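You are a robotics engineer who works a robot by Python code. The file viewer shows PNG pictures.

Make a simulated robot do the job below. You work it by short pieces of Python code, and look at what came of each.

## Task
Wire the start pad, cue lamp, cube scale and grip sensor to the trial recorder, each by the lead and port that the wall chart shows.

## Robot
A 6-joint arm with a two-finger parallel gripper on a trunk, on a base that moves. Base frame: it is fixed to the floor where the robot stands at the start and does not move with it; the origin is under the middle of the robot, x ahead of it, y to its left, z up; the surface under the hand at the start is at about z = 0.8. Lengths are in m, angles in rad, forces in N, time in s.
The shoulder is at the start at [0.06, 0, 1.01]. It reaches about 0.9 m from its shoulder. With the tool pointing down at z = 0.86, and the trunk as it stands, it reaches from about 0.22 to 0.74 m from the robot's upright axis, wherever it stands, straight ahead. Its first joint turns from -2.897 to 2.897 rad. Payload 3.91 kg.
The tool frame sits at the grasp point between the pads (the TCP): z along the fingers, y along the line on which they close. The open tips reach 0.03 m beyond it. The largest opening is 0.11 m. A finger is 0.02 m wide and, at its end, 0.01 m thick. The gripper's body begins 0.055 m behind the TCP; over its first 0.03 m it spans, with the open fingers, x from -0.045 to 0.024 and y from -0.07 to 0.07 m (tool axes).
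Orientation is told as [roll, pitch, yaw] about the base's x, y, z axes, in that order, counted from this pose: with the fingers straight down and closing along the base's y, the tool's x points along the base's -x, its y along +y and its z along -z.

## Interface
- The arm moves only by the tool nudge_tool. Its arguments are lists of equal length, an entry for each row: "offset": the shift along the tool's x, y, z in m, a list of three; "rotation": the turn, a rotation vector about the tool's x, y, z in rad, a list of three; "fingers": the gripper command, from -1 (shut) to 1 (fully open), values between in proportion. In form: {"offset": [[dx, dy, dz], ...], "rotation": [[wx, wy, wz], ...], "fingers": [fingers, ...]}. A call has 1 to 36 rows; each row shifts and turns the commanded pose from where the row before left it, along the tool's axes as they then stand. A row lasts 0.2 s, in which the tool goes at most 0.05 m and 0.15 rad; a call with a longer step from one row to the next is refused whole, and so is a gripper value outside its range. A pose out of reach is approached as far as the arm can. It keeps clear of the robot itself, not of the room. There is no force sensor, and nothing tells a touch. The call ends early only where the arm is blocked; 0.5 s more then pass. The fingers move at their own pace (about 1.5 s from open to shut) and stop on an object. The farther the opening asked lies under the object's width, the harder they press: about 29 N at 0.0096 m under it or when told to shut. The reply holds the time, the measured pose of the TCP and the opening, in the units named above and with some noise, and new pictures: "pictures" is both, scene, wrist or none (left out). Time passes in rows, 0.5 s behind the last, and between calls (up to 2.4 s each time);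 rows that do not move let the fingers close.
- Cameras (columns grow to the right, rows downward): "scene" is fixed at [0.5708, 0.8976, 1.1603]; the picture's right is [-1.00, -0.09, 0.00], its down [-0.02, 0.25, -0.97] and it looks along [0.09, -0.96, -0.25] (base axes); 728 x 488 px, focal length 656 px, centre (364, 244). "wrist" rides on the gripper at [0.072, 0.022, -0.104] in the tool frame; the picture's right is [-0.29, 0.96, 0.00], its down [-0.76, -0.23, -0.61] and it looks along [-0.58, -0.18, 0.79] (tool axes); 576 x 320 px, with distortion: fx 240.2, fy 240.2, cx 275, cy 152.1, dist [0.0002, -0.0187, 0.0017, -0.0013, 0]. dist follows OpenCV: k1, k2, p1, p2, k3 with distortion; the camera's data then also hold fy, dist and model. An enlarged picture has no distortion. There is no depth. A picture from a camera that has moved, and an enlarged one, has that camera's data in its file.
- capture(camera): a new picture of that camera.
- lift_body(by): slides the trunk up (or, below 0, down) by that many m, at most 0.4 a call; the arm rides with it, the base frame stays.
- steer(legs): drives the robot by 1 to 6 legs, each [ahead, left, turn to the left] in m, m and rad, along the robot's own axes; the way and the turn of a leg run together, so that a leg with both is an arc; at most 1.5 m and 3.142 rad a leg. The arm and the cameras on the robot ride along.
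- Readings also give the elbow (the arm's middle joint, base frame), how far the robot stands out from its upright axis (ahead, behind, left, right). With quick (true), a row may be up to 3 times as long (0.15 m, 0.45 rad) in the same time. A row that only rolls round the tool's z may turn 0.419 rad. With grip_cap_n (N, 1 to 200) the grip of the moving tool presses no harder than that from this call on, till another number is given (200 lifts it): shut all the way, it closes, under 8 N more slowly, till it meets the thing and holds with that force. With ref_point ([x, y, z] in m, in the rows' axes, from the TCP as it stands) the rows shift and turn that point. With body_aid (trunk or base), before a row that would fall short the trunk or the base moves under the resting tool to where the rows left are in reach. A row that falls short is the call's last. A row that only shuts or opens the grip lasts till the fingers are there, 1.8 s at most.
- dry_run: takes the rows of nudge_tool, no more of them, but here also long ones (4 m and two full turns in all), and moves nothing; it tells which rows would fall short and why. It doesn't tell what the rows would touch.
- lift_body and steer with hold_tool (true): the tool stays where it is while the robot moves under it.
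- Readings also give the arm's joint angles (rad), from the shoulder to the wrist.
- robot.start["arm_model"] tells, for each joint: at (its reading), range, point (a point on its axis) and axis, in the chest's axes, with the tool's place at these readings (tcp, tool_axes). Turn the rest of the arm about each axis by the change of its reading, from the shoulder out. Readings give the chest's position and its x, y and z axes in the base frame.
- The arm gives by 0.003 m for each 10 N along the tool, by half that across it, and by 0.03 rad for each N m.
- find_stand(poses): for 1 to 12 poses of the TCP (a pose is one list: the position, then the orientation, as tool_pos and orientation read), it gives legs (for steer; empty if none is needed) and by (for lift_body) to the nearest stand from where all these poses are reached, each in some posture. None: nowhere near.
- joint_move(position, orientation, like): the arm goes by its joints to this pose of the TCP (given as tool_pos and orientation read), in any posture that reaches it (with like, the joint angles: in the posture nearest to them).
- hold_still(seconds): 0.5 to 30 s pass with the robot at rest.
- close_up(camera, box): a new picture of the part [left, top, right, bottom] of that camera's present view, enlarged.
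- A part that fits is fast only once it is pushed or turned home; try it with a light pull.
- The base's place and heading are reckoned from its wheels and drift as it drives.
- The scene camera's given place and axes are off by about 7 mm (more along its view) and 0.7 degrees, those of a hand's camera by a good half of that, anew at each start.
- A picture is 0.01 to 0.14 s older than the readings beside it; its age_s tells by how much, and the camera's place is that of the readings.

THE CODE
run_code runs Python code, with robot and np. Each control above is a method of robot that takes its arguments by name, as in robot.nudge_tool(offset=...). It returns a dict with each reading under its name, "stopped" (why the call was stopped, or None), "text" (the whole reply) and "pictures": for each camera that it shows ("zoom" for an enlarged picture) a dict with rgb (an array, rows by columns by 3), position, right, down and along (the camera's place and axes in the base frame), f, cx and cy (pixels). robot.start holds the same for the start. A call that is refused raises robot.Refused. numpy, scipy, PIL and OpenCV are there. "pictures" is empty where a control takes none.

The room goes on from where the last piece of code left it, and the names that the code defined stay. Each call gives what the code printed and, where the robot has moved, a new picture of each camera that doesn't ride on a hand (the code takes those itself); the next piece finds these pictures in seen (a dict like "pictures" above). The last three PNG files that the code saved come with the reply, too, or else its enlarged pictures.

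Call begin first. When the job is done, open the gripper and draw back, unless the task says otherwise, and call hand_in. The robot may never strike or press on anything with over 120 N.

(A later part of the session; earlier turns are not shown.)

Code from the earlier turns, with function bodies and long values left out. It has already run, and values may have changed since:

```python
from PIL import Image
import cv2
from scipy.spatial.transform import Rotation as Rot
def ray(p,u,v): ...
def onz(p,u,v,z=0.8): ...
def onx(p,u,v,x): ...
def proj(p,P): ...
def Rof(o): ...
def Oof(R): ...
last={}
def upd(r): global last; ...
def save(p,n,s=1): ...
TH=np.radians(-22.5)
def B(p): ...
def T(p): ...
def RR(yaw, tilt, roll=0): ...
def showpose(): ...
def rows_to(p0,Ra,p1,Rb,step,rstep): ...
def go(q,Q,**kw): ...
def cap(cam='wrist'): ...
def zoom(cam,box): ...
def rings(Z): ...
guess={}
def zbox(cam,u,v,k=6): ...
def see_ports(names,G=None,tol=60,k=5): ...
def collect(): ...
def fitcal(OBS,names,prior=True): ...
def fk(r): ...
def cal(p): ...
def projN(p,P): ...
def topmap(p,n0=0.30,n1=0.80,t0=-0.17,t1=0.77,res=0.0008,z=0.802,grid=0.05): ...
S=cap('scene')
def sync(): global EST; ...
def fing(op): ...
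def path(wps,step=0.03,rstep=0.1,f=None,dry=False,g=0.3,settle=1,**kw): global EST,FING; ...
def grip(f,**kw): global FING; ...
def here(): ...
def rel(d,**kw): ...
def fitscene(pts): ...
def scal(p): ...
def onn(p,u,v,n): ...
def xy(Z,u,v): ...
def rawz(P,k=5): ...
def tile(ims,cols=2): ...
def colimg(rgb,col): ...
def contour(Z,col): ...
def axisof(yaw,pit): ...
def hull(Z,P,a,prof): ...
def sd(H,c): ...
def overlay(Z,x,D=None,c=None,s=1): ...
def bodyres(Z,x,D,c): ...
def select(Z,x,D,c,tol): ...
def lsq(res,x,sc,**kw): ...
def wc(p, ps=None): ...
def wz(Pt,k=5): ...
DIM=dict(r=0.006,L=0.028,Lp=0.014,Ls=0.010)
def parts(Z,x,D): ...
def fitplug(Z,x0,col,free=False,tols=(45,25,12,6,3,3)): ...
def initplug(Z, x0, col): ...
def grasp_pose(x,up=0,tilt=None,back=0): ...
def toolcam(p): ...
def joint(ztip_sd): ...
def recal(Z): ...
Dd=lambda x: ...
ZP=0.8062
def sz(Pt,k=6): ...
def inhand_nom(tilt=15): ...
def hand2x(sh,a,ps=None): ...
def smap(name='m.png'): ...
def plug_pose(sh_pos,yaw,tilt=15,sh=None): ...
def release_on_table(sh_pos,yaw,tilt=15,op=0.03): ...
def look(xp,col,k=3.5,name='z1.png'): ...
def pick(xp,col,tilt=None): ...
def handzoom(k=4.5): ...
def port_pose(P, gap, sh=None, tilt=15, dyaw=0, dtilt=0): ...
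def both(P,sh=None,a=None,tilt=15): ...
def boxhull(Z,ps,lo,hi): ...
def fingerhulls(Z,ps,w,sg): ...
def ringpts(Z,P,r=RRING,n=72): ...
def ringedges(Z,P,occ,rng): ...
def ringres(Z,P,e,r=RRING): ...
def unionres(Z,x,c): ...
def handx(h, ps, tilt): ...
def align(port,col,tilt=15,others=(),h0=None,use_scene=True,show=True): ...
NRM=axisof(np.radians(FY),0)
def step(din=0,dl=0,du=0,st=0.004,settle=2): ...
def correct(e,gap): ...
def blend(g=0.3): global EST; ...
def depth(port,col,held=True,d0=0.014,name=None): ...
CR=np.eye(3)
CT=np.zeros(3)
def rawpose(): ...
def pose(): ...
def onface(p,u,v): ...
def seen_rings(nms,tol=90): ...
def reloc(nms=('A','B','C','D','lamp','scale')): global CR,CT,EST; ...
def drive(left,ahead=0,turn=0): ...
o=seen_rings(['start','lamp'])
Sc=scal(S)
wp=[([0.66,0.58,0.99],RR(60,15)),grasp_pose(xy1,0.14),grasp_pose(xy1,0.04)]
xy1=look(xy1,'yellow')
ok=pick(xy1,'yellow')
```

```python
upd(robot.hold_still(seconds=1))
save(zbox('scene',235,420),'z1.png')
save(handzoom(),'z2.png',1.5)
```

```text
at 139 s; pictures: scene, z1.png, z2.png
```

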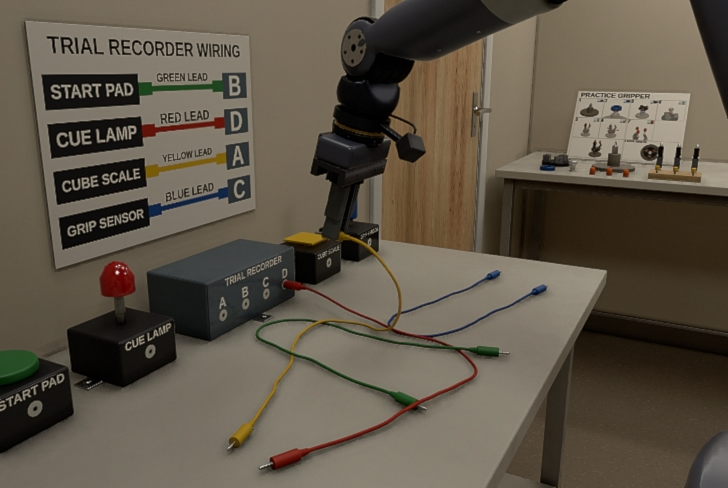

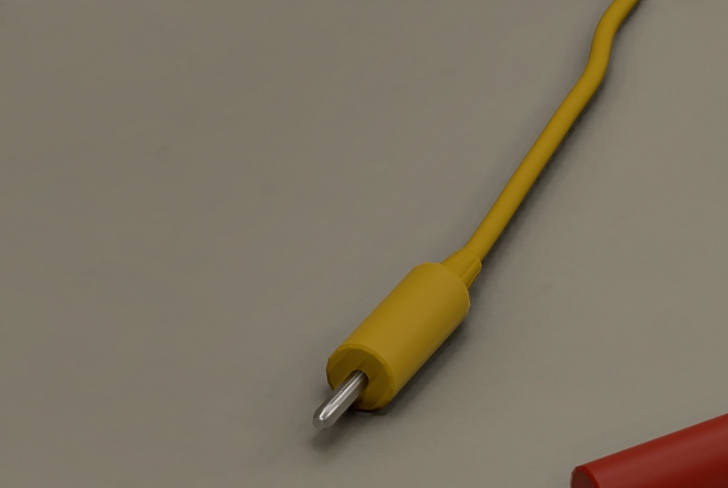

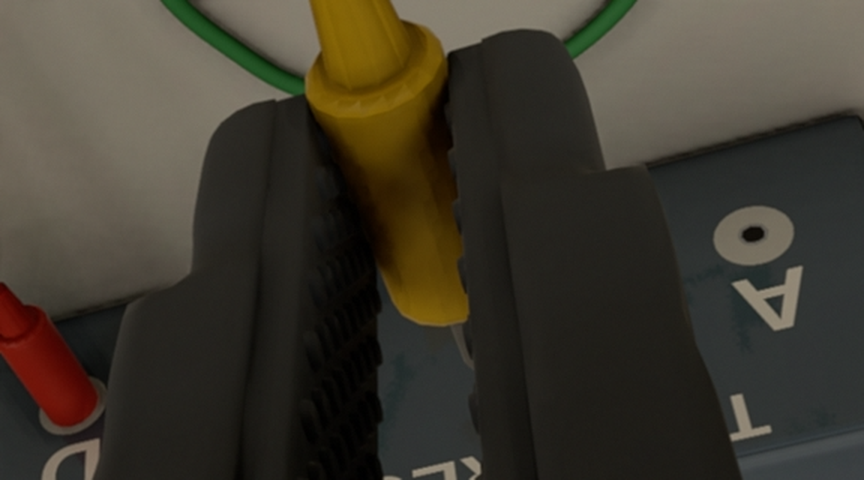

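```python
def drive(left,ahead=0,turn=0,hold=False):
    kw=dict(hold_tool=True) if hold else {}
    upd(robot.steer(legs=[[ahead,left,turn]],**kw)); upd(robot.hold_still(seconds=0.5)); sync()
    x,y,h=last['robot x, y, heading']; print('robot T',T(CR@np.array([x,y,0])+CT),'heading',np.degrees(h+Rot.from_matrix(CR).as_rotvec()[2]-TH))
drive(-0.27,hold=True); showpose()
path([([0.62,0.15,0.95],RR(-15,15)),([0.655,0.10,0.90],RR(-10,15))],step=0.015); showpose()
reloc(('A','B','C','scale','grip'))
smap()
```

```text
robot T [0.0032 0.2291 0.    ] heading -0.572291306930279
T pos [0.6001 0.3319 0.9796] yaw -0.06 tilt 15.01 roll -0.11 open 0.0108 q [-0.216, 0.632, 0.0, 1.286, -0.066, 0.967, 0.239] t 145.6
T pos [0.656  0.0997 0.8999] yaw -10.08 tilt 15.13 roll -0.17 open 0.0108 q [0.208, 0.88, 0.0, 1.117, 0.01, 0.88, -0.047] t 149.8
rings ['C', 'grip']
reloc d [0.8 1.1 0.5] rot deg [-0.02 -0.02  0.22] res [ 0.1  0.  -0.1  0.2]
at 150 s; pictures: scene, m.png
```

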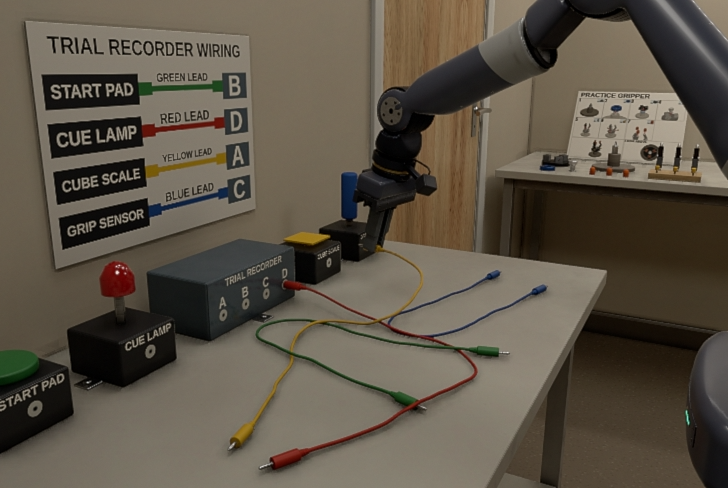

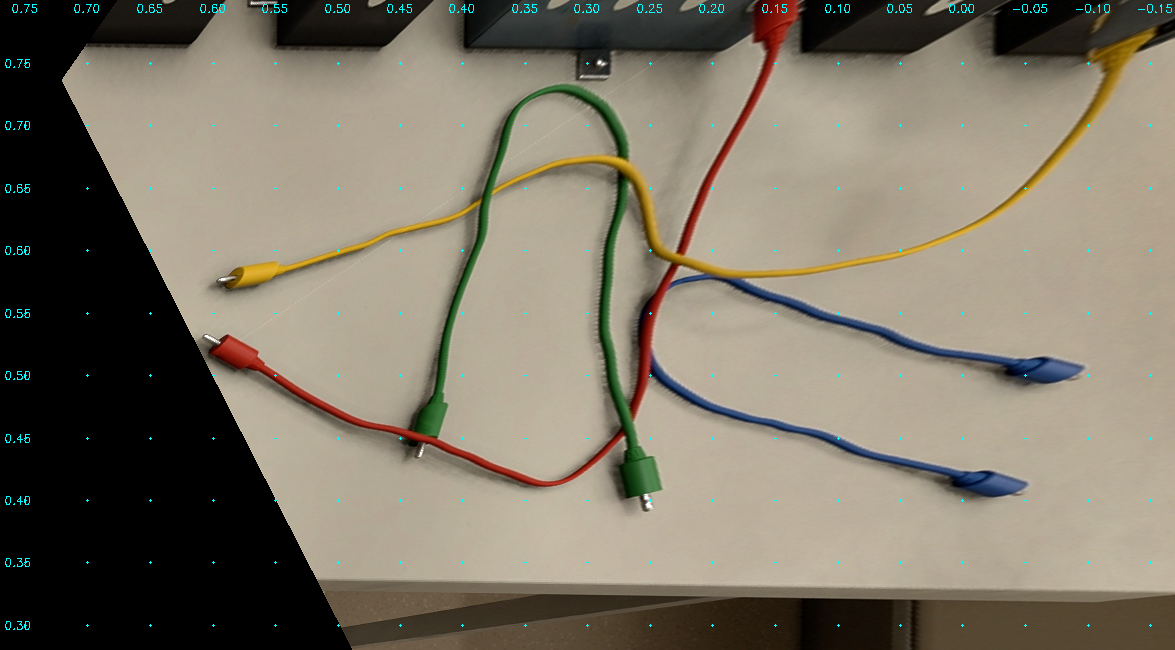

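```python
P=guess['scale']
path([port_pose(P,0.04),port_pose(P,0.015)],step=0.015); showpose()
e,xf=align('scale','yellow',show=False)
correct(e,0.005)
e,xf=align('scale','yellow',show=False)
correct(e,0.002)
e,xf=align('scale','yellow')
```

```text
T pos [0.7058 0.0871 0.8578] yaw -0.87 tilt 15.01 roll 0.00 open 0.0108 q [0.227, 1.075, 0.0, 0.88, 0.07, 0.93, -0.251] t 151.5
tip-port mm (in,left,up) [-13.99   0.96   0.31] yaw -0.1 pitch 2.2 | tool d [ 0.5  1.4 -0.8] hand [ 0.36 -0.34  0.06] [ 2.2 -0. ] n 55 [39] 41
tip-port mm (in,left,up) [-4.62  0.31 -0.29] yaw -0.1 pitch 2.5 | tool d [ 0.9  1.7 -1.2] hand [ 0.33 -0.31  0.05] [ 2.4 -0. ] n 53 [44] 41
tip-port mm (in,left,up) [-2.04  0.15 -0.44] yaw -0.1 pitch 2.3 | tool d [ 0.9  1.8 -1.6] hand [ 0.29 -0.28  0.07] [ 2.3 -0.1] n 52 [44] 41
at 154 s; pictures: scene, z1.png
```

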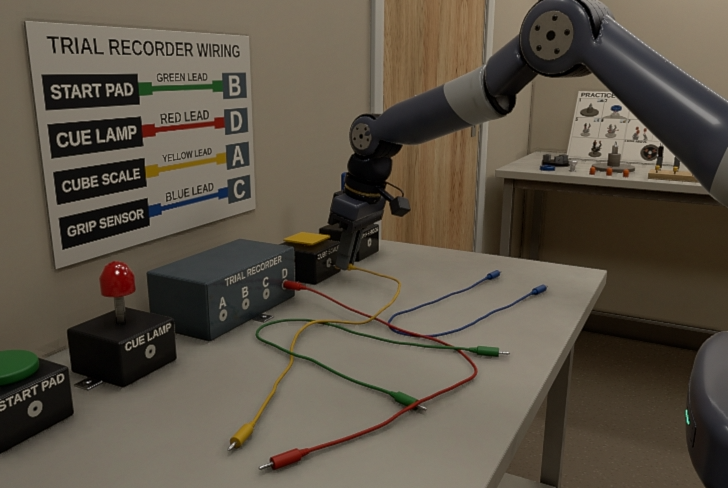

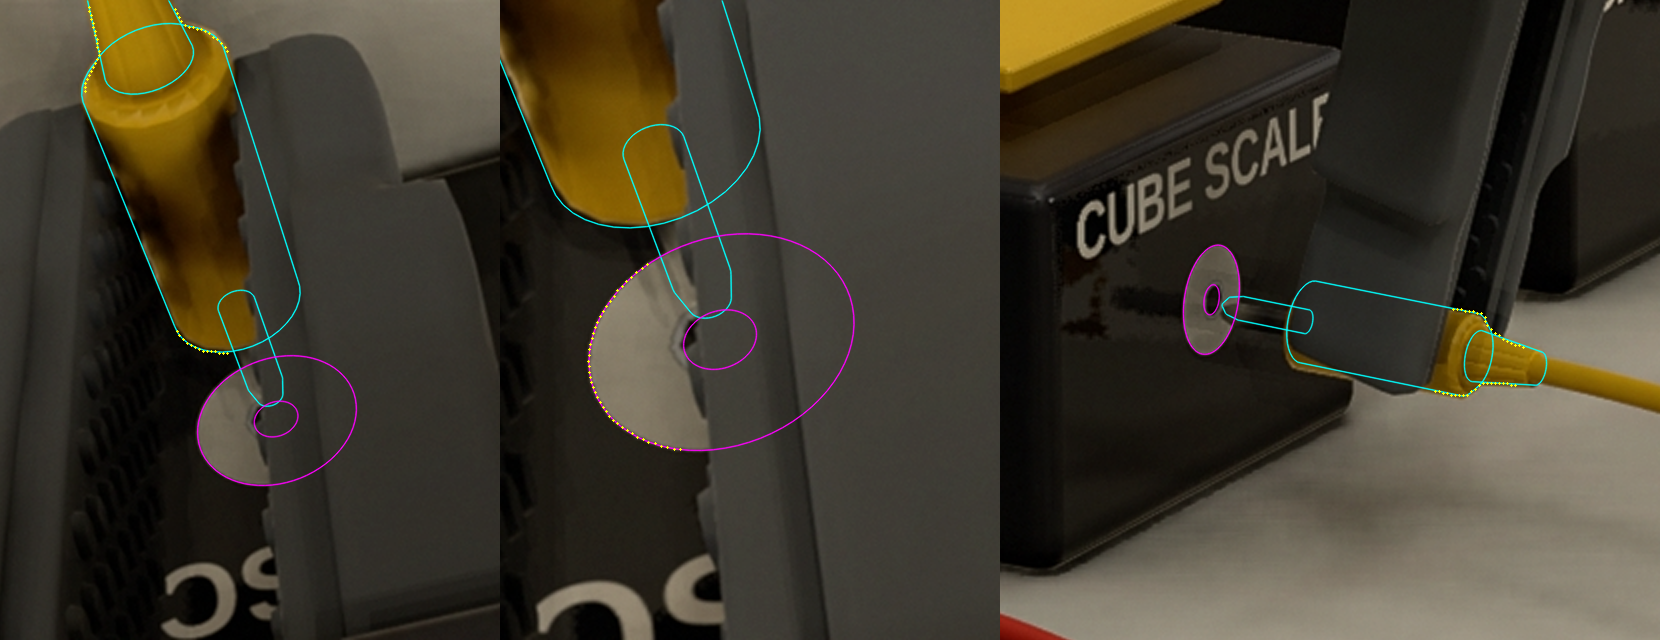

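```python
step(0.0005,-0.00015,0.0007)
def rawviews(port):
    P=guess[port]; Zc=sz(P); u,v=proj(Zc,B(P)); u,v=int(u),int(v)
    a=cv2.resize(Zc['rgb'][max(v-60,0):v+70,max(u-50,0):u+160],None,fx=5,fy=5,interpolation=cv2.INTER_CUBIC)
    Zr=wz(P,6); u,v=proj(Zr,B(P)); u,v=int(u),int(v)
    b=cv2.resize(Zr['rgb'][max(v-90,0):v+72,u-90:u+40],None,fx=4,fy=4,interpolation=cv2.INTER_CUBIC)
    h=min(a.shape[0],b.shape[0]); im=np.concatenate([b[:h],a[:h]],1)
    Image.fromarray((255*(im/255.)**0.7*1.25).clip(0,255).astype(np.uint8)).save('z2.png')
e,xf=align('scale','yellow',show=False); rawviews('scale')
```

```text
tip-port mm (in,left,up) [-1.15 -0.31 -0.26] yaw -0.1 pitch 2.2 | tool d [ 1.3  1.5 -2. ] hand [ 0.33 -0.34  0.07] [ 2.2 -0.1] n 53 [42] 40
at 154 s; pictures: scene, z2.png
```

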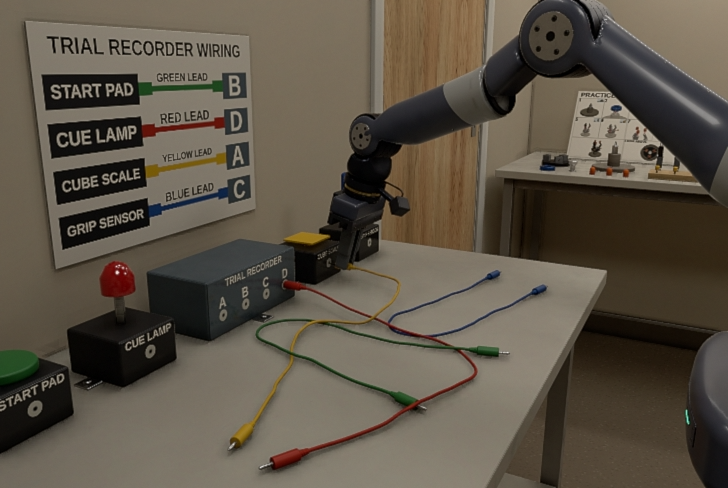

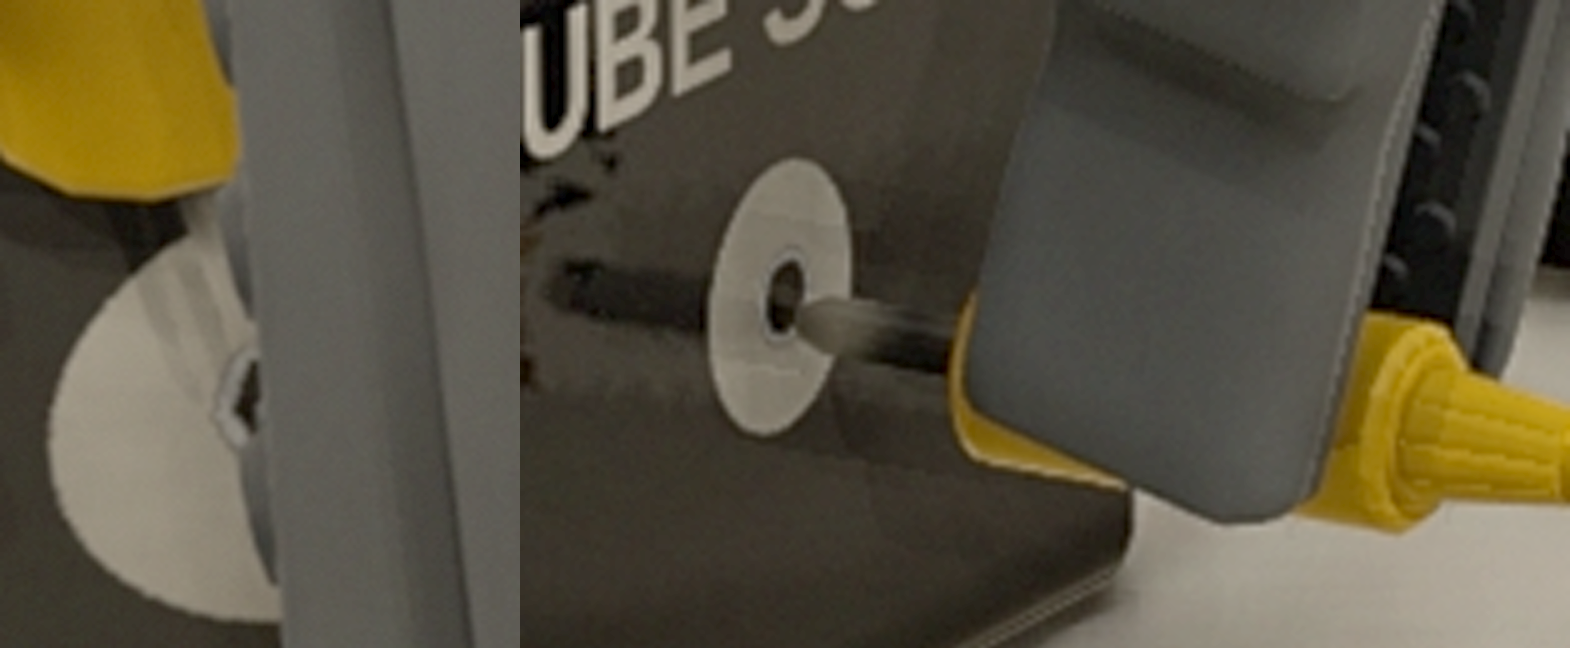

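```python
step(0,0.0002,0.0010)
e,xf=align('scale','yellow',show=False); rawviews('scale')
```

```text
tip-port mm (in,left,up) [-1.59 -0.46  0.8 ] yaw -0.1 pitch 2.2 | tool d [ 0.8  1.2 -1.9] hand [ 0.35 -0.38  0.04] [ 2.2 -0. ] n 53 [41] 41
at 155 s; pictures: scene, z2.png
```

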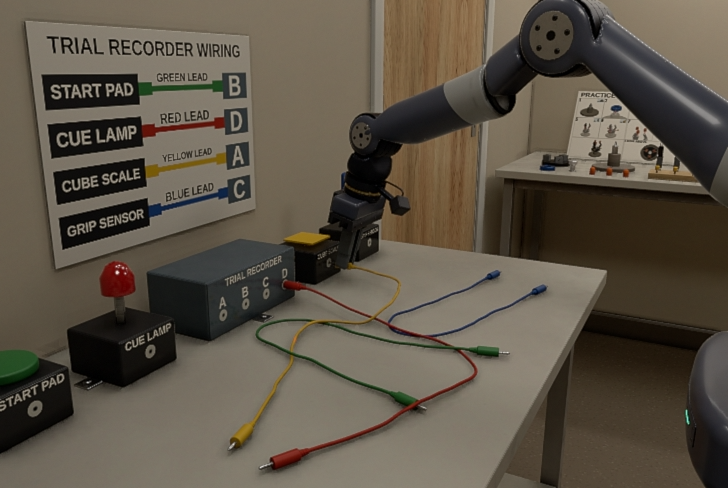

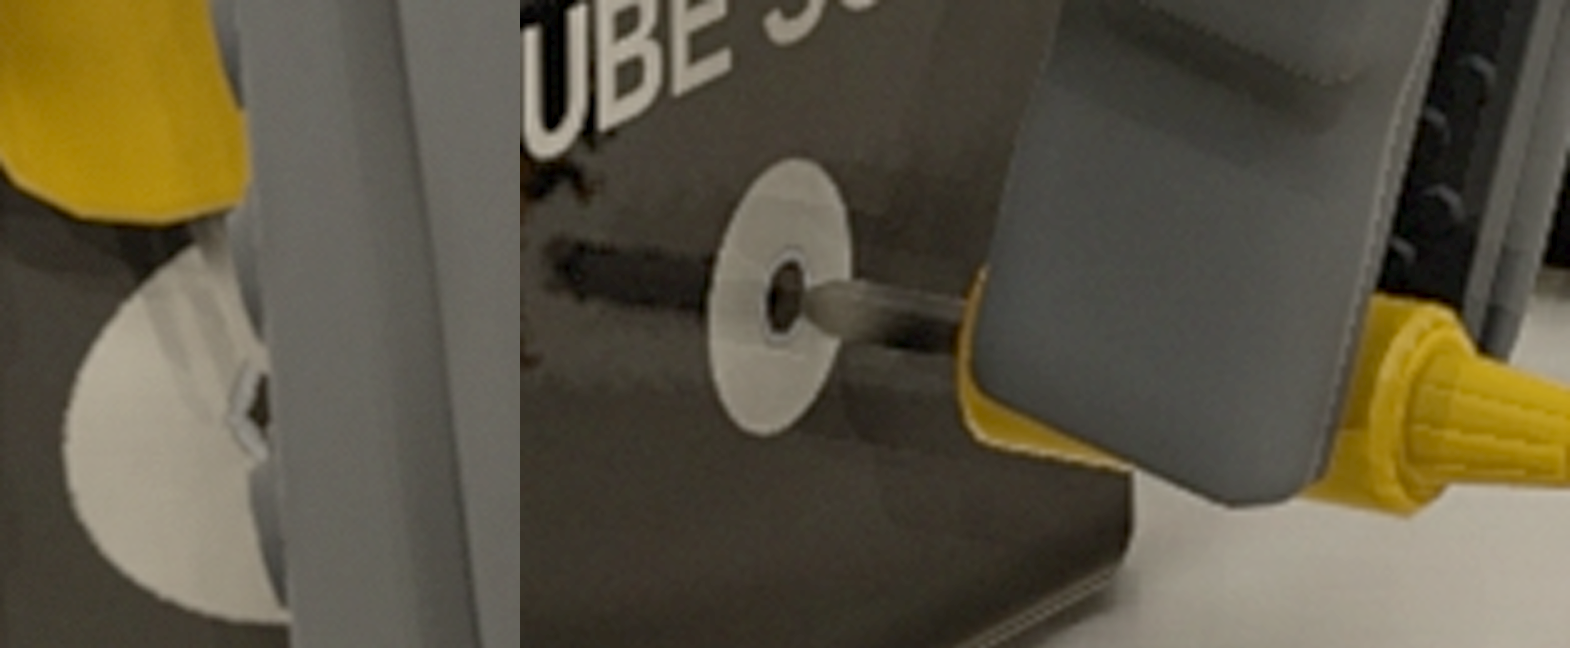

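```python
step(0.0056,0.0003,0,st=0.002); print(T(pose()[0]),here())
d=depth('scale','yellow',d0=0.0035); rawviews('scale')
def push_home(port,col,d,steps=(0.004,0.004,0.003,0.002,0.002),use=True):
    for s_ in steps:
        step(s_,st=0.002); lag=(here()-T(pose()[0]))@NRM
        print('lag %.1f'%(lag*1000),T(pose()[0]),last['opening'],end=' ')
        if use: d=depth(port,col,d0=min(d+s_*0.7,0.0138))
        else: print()
        if lag>0.0075: print('stop: lag'); break
    return d
if d>0.002: d=push_home('scale','yellow',d)
```

```text
[0.7228 0.0861 0.8575] [0.7231 0.087  0.8587]
scale yellow depth 2.94 up 0.17 pitch 0.9 n 35
lag 1.2 [0.7259 0.0863 0.8578] 0.0108 scale yellow depth 6.95 up -0.05 pitch 0.6 n 34
lag 2.7 [0.7284 0.0868 0.8604] 0.0108 scale yellow depth 9.12 up -0.72 pitch -1.1 n 56
lag 2.0 [0.7322 0.088  0.8573] 0.0108 scale yellow depth 11.75 up 0.23 pitch 0.5 n 38
lag 3.7 [0.7325 0.0865 0.8576] 0.0108 scale yellow depth 13.69 up 0.13 pitch 0.4 n 32
lag 5.4 [0.7327 0.0865 0.8578] 0.0108 scale yellow depth 13.68 up 0.33 pitch 0.5 n 33
at 160 s; pictures: scene, z2.png
```

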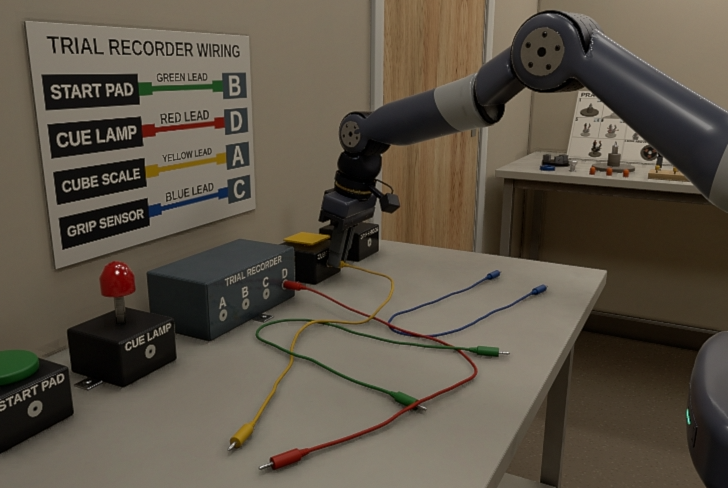

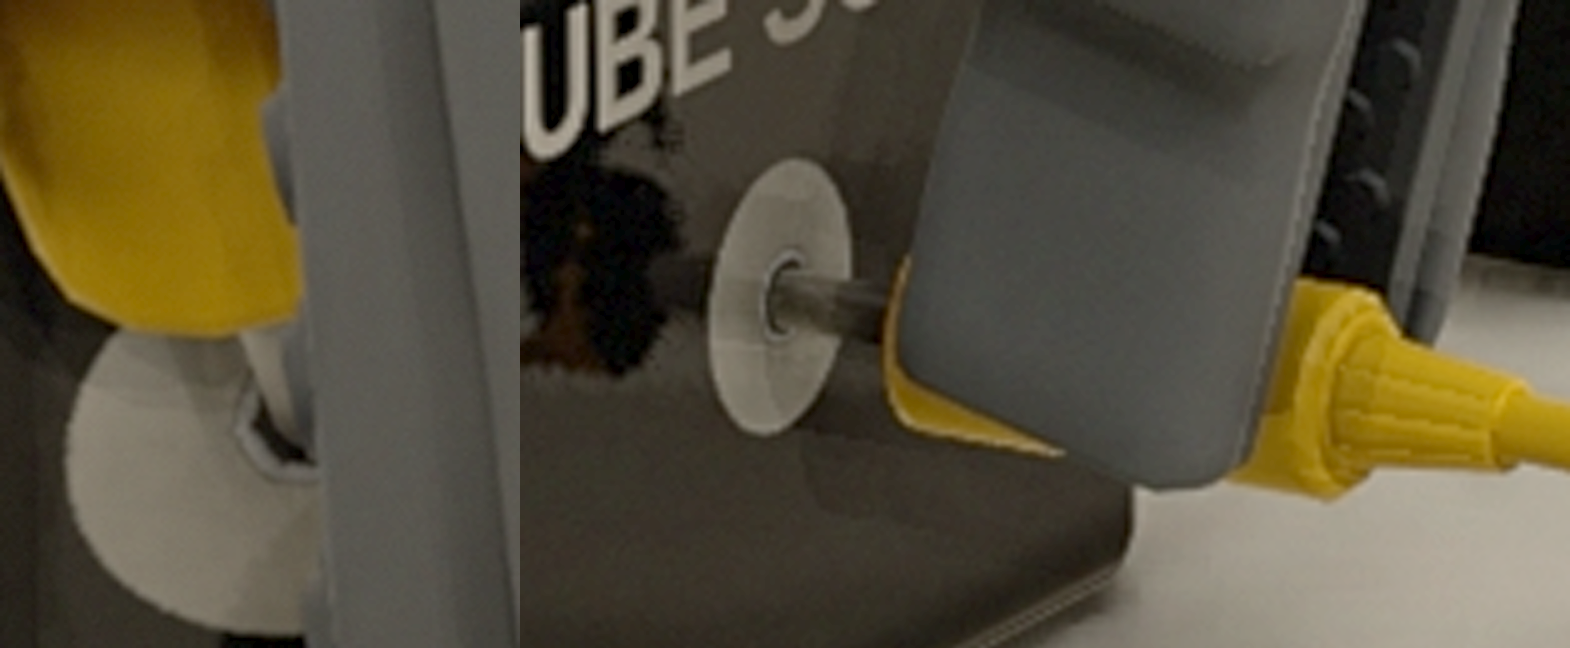

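```python
def finish(port,col,back,use=True,op=0.026):
    step(-back-0.0015,st=0.002); print('pull',T(pose()[0]),here())
    if use: depth(port,col)
    step(0.003,st=0.002); step(-0.0015,st=0.002)
    grip(fing(op))
    step(-0.004,0,0.012,st=0.006); step(-0.012,0,0.05,st=0.02)
    depth(port,col,held=False,name='z1.png')
    save(wz(guess[port]-[0.015,0,0],4),'z2.png',1.5)
finish('scale','yellow',0.0055)
go([0.60,0.20,1.02],RR(0,15)); smap()
```

```text
pull [0.7321 0.0866 0.8573] [0.7311 0.0869 0.8587]
scale yellow depth 13.66 up 0.10 pitch 1.3 n 32
opening 0.0257
scale yellow depth 13.91 up -0.03 pitch 0.8 n 131
at 169 s; pictures: scene, z1.png, z2.png, m.png
```

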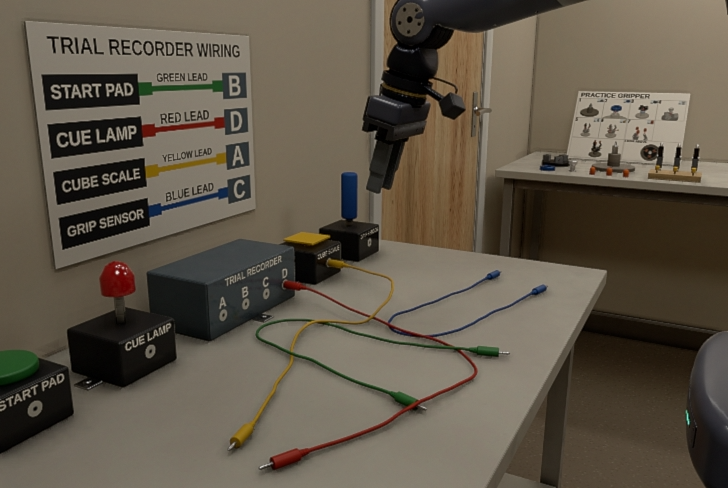

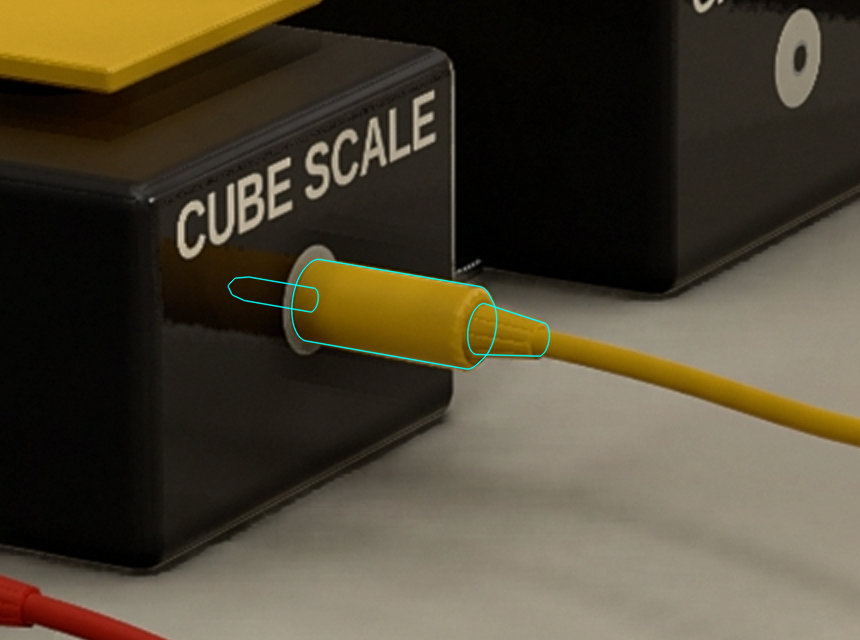

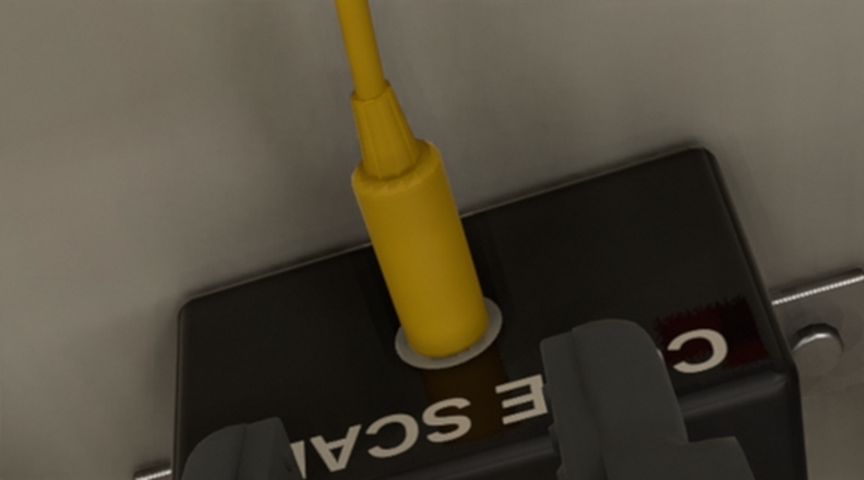

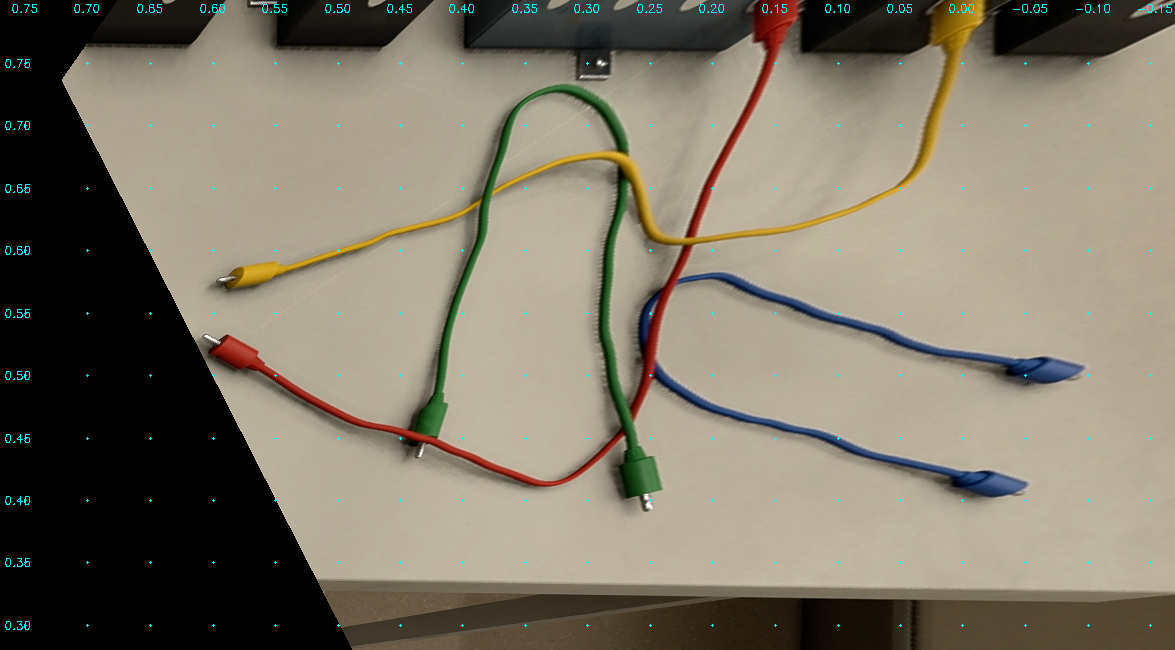

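```python
xy2=np.array([0.572,0.592,ZP,np.radians(105),0])
path([([0.58,0.45,1.0],RR(60,15)),grasp_pose(xy2,0.12),grasp_pose(xy2,0.035)],f=fing(0.028)); showpose()
xy2=look(xy2,'yellow')
```

```text
T pos [0.5772 0.5721 0.8694] yaw 105.07 tilt 15.30 roll -0.06 open 0.0277 q [-0.51, 1.051, 0.0, 0.888, 0.284, 1.15, -1.44] t 174.3
plug [0.5726 0.587  0.8062] yaw 99.9 pitch 0.0 n 166 rms 1.12
plug [0.573  0.5844 0.8094] yaw 99.6 pitch -1.7 n 166 rms 0.69
at 174 s; pictures: scene, z1.png
```

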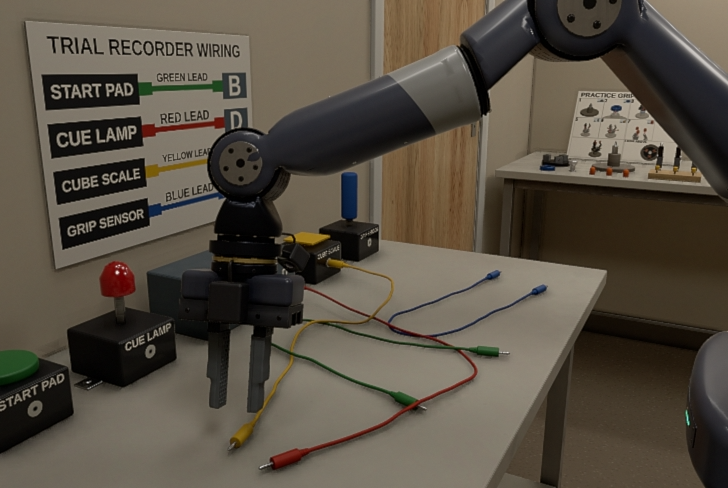

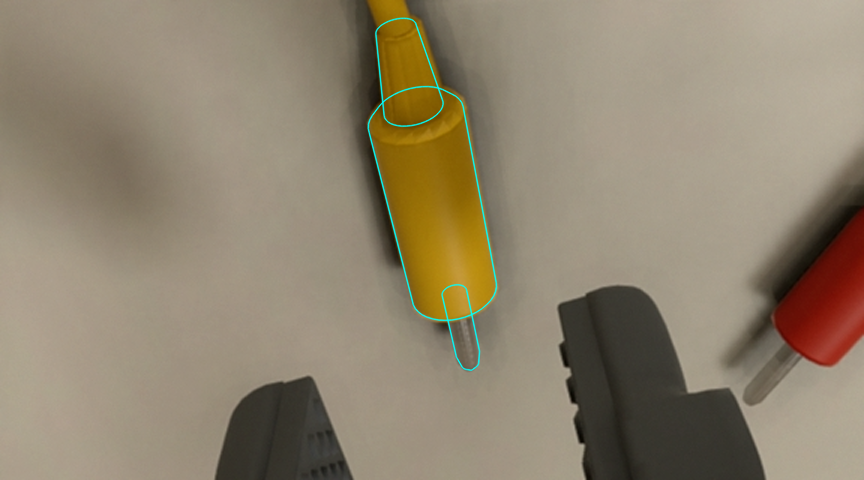

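```python
def fitplug(Z,x0,col,free=False,tols=(45,25,12,6,3,3)):
    c=contour(Z,col); x=np.r_[np.array(x0,float)[:5],0.7]
    idx=[0,1,2,3,4] if free else [0,1,3,5]; sc=np.array([1e-3,1e-3,1e-3,.03,.03,1])[idx]
    for tol in tols:
        sl=select(Z,x,DIM,c,tol+1)
        def res(y):
            xx=x.copy(); xx[idx]=y; return np.r_[bodyres(Z,xx,DIM,sl)-xx[5],(xx[5]-0.7)*3]
        y,s=lsq(res,x[idx],sc,loss='soft_l1'); x[idx]=y
    print('plug',x[:3],'yaw %.1f pitch %.1f'%tuple(np.degrees(x[3:5])),'n',len(sl),'rms %.2f dil %.1f'%(np.sqrt(np.mean(s.fun**2)),x[5]))
    return x[:5]
ok=pick(xy2,'yellow'); print(ok)
if ok:
    path([([0.56,0.55,0.88],RR(85,15)),([0.57,0.48,0.89],RR(40,15))],step=0.015)
    save(cap('scene'),'s1.png')
    path([([0.62,0.41,0.885],RR(10,15)),port_pose(guess['A']+[0,0,0.005],0.06)],step=0.015); showpose()
```

```text
plug [0.5717 0.5878 0.8062] yaw 99.3 pitch 0.0 n 164 rms 0.91 dil 0.3
T pos [0.5748 0.5672 0.8324] yaw 99.46 tilt 15.24 roll 0.29 open 0.0277 q [-0.506, 1.084, 0.0, 0.946, 0.291, 1.045, -1.375] t 176.1
opening 0.0109
open 0.0109
True
T pos [0.6639 0.3718 0.862 ] yaw -0.47 tilt 15.01 roll -0.17 open 0.0109 q [-0.264, 0.965, 0.0, 1.08, -0.093, 0.843, 0.318] t 183.7
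at 184 s; pictures: scene, s1.png
```

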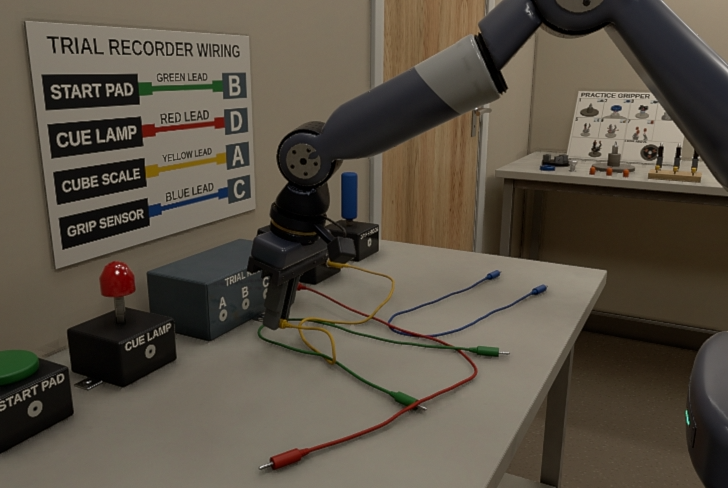

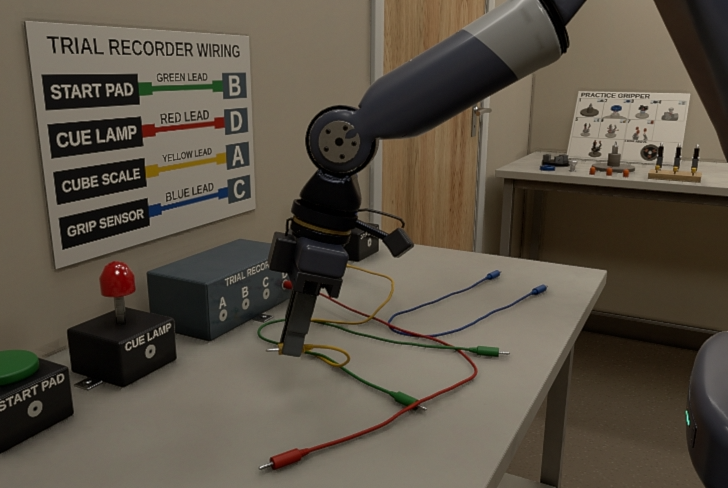

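```python
HSD=[0.0012,0.0008,0.0002,0.004,0.003]
def approach(port,col,others=(),use_scene=True):
    P=guess[port]
    path([port_pose(P,0.035),port_pose(P,0.015)],step=0.012); showpose()
    e,xf=align(port,col,others=others,show=False,use_scene=use_scene)
    if abs(e[0]+0.015)>0.004 or np.abs(e[1:]).max()>0.004: print('odd'); return e
    correct(e,0.005)
    e,xf=align(port,col,others=others,show=False,use_scene=use_scene)
    if abs(e[0]+0.005)>0.003 or np.abs(e[1:]).max()>0.003: print('odd'); return e
    correct(e,0.0018)
    e,xf=align(port,col,others=others,use_scene=use_scene); rawviews(port); return e
e=approach('A','yellow',others=['B','C'])
```

```text
T pos [0.7092 0.3718 0.8571] yaw -0.47 tilt 15.01 roll -0.17 open 0.0109 q [-0.244, 1.087, 0.0, 0.852, -0.079, 0.949, 0.284] t 185.0
tip-port mm (in,left,up) [-16.36   1.06   1.33] yaw 0.1 pitch 0.2 | tool d [0.3 1.4 0.9] hand [-1.9   0.44 -0.09] [0.1 0. ] n 53 [41, 0, 120] 61
tip-port mm (in,left,up) [-4.98 -0.05  0.02] yaw 0.1 pitch 0.2 | tool d [0.4 1.4 0.8] hand [-1.98  0.55 -0.09] [ 0.2 -0. ] n 53 [43, 52, 120] 61
tip-port mm (in,left,up) [-1.56 -0.19 -0.39] yaw 0.1 pitch 0.2 | tool d [0.7 1.2 0.4] hand [-2.    0.59 -0.09] [ 0.1 -0. ] n 52 [44, 61, 120] 61
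at 187 s; pictures: scene, z1.png, z2.png
```

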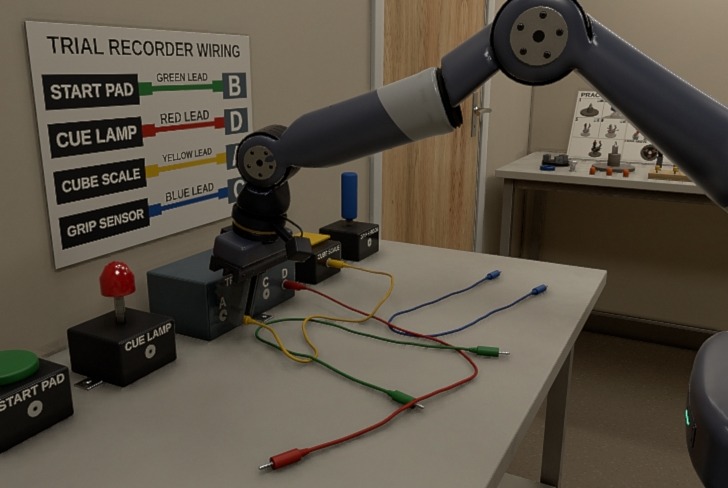

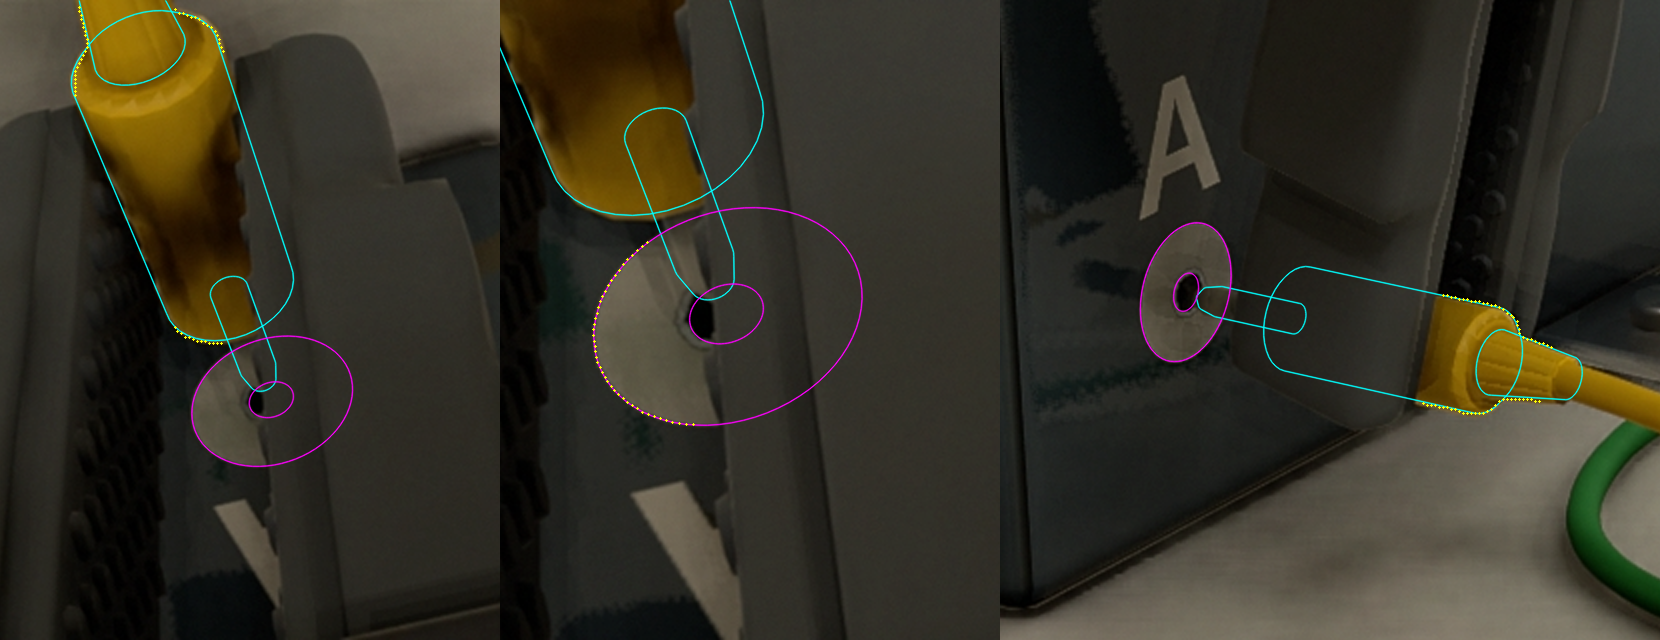

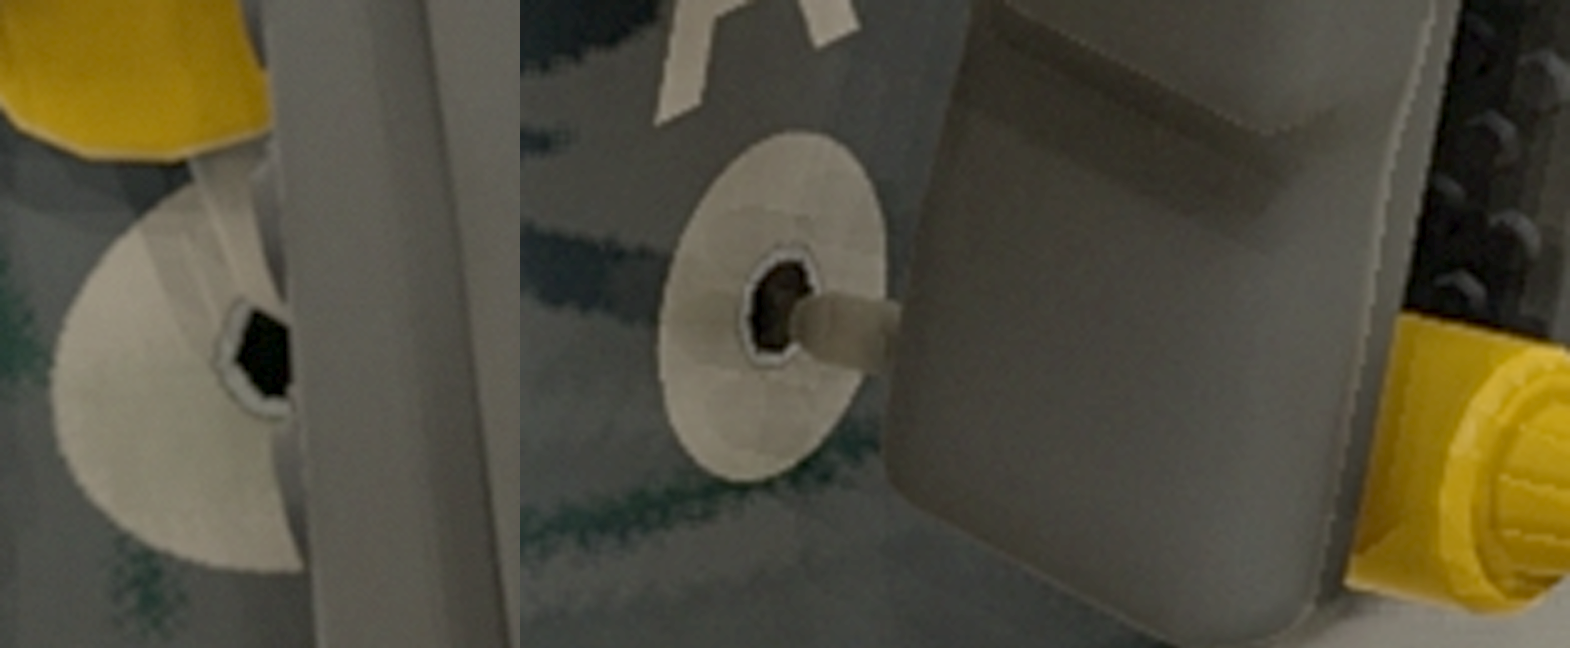

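```python
step(0.0005,0.0002,0.0006)
step(0.005,0,0,st=0.002); print(T(pose()[0]),here())
d=depth('A','yellow',d0=0.0035); rawviews('A')
if d>0.002: d=push_home('A','yellow',d)
```

```text
[0.7275 0.3724 0.8567] [0.7288 0.3714 0.8566]
A yellow depth 2.36 up 0.20 pitch 0.1 n 56
lag 2.2 [0.7306 0.3722 0.8566] 0.0109 A yellow depth 5.55 up 0.17 pitch 0.2 n 55
lag 4.4 [0.7325 0.3712 0.8566] 0.0109 A yellow depth 7.91 up 0.24 pitch 0.2 n 51
lag 4.1 [0.7357 0.3723 0.8558] 0.0109 A yellow depth 11.13 up 0.49 pitch 0.4 n 52
lag 4.5 [0.7373 0.3717 0.8568] 0.0109 A yellow depth 12.58 up 0.33 pitch 0.3 n 53
lag 4.0 [0.7398 0.372  0.856 ] 0.0109 A yellow depth 13.44 up 0.51 pitch 0.4 n 58
at 193 s; pictures: scene, z2.png
```

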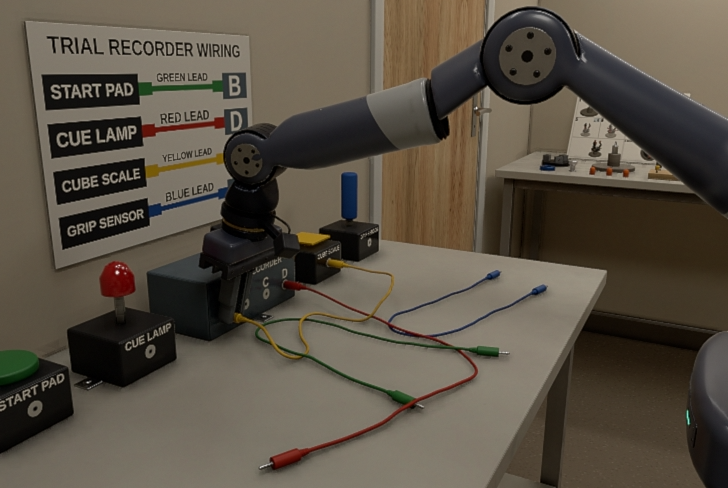

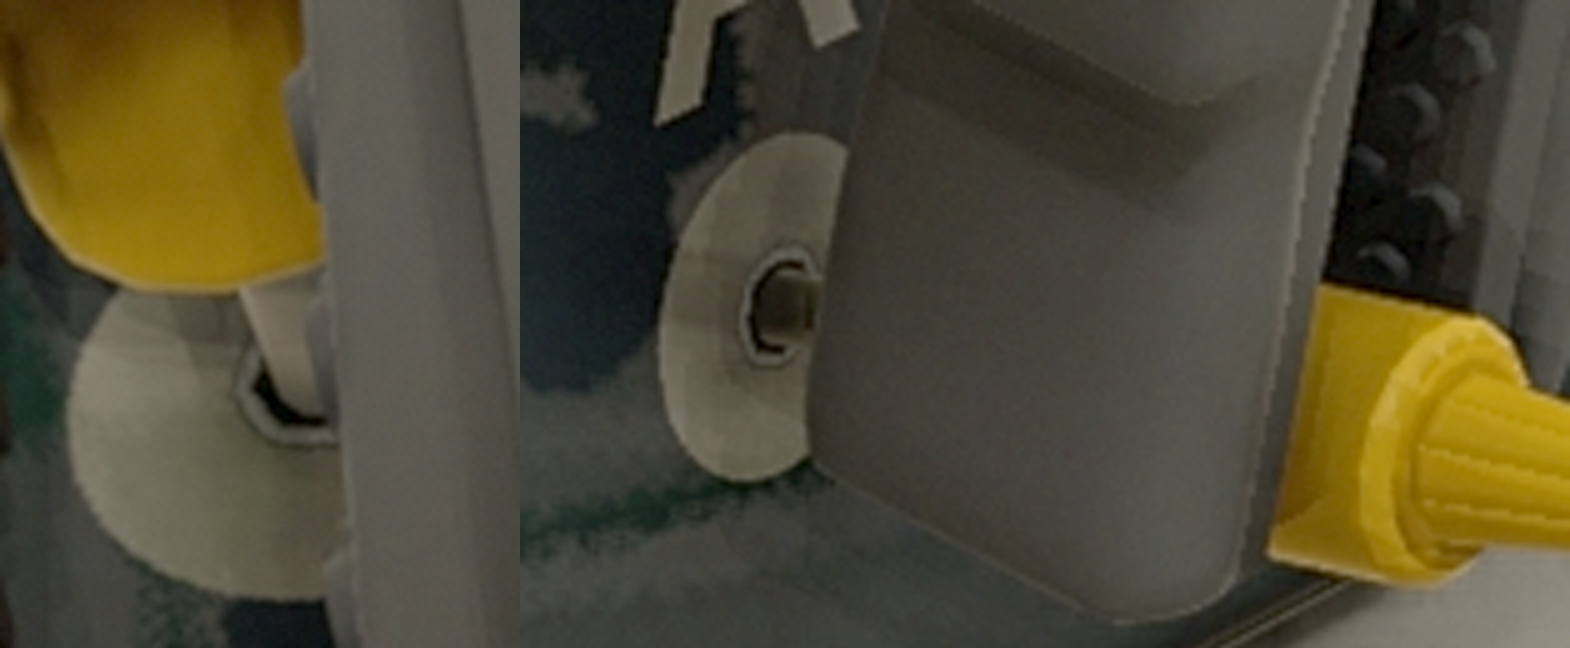

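```python
d=push_home('A','yellow',d,steps=(0.0015,))
finish('A','yellow',0.0058)
go([0.60,0.42,1.02],RR(0,15)); smap()
```

```text
lag 5.4 [0.7399 0.372  0.8561] 0.0109 A yellow depth 13.40 up 0.57 pitch 0.3 n 58
pull [0.7394 0.3719 0.8556] [0.738  0.3713 0.8566]
A yellow depth 13.36 up 0.30 pitch 0.8 n 58
opening 0.0258
A yellow depth 13.96 up 0.06 pitch 0.0 n 155
at 201 s; pictures: scene, z1.png, z2.png, m.png
```

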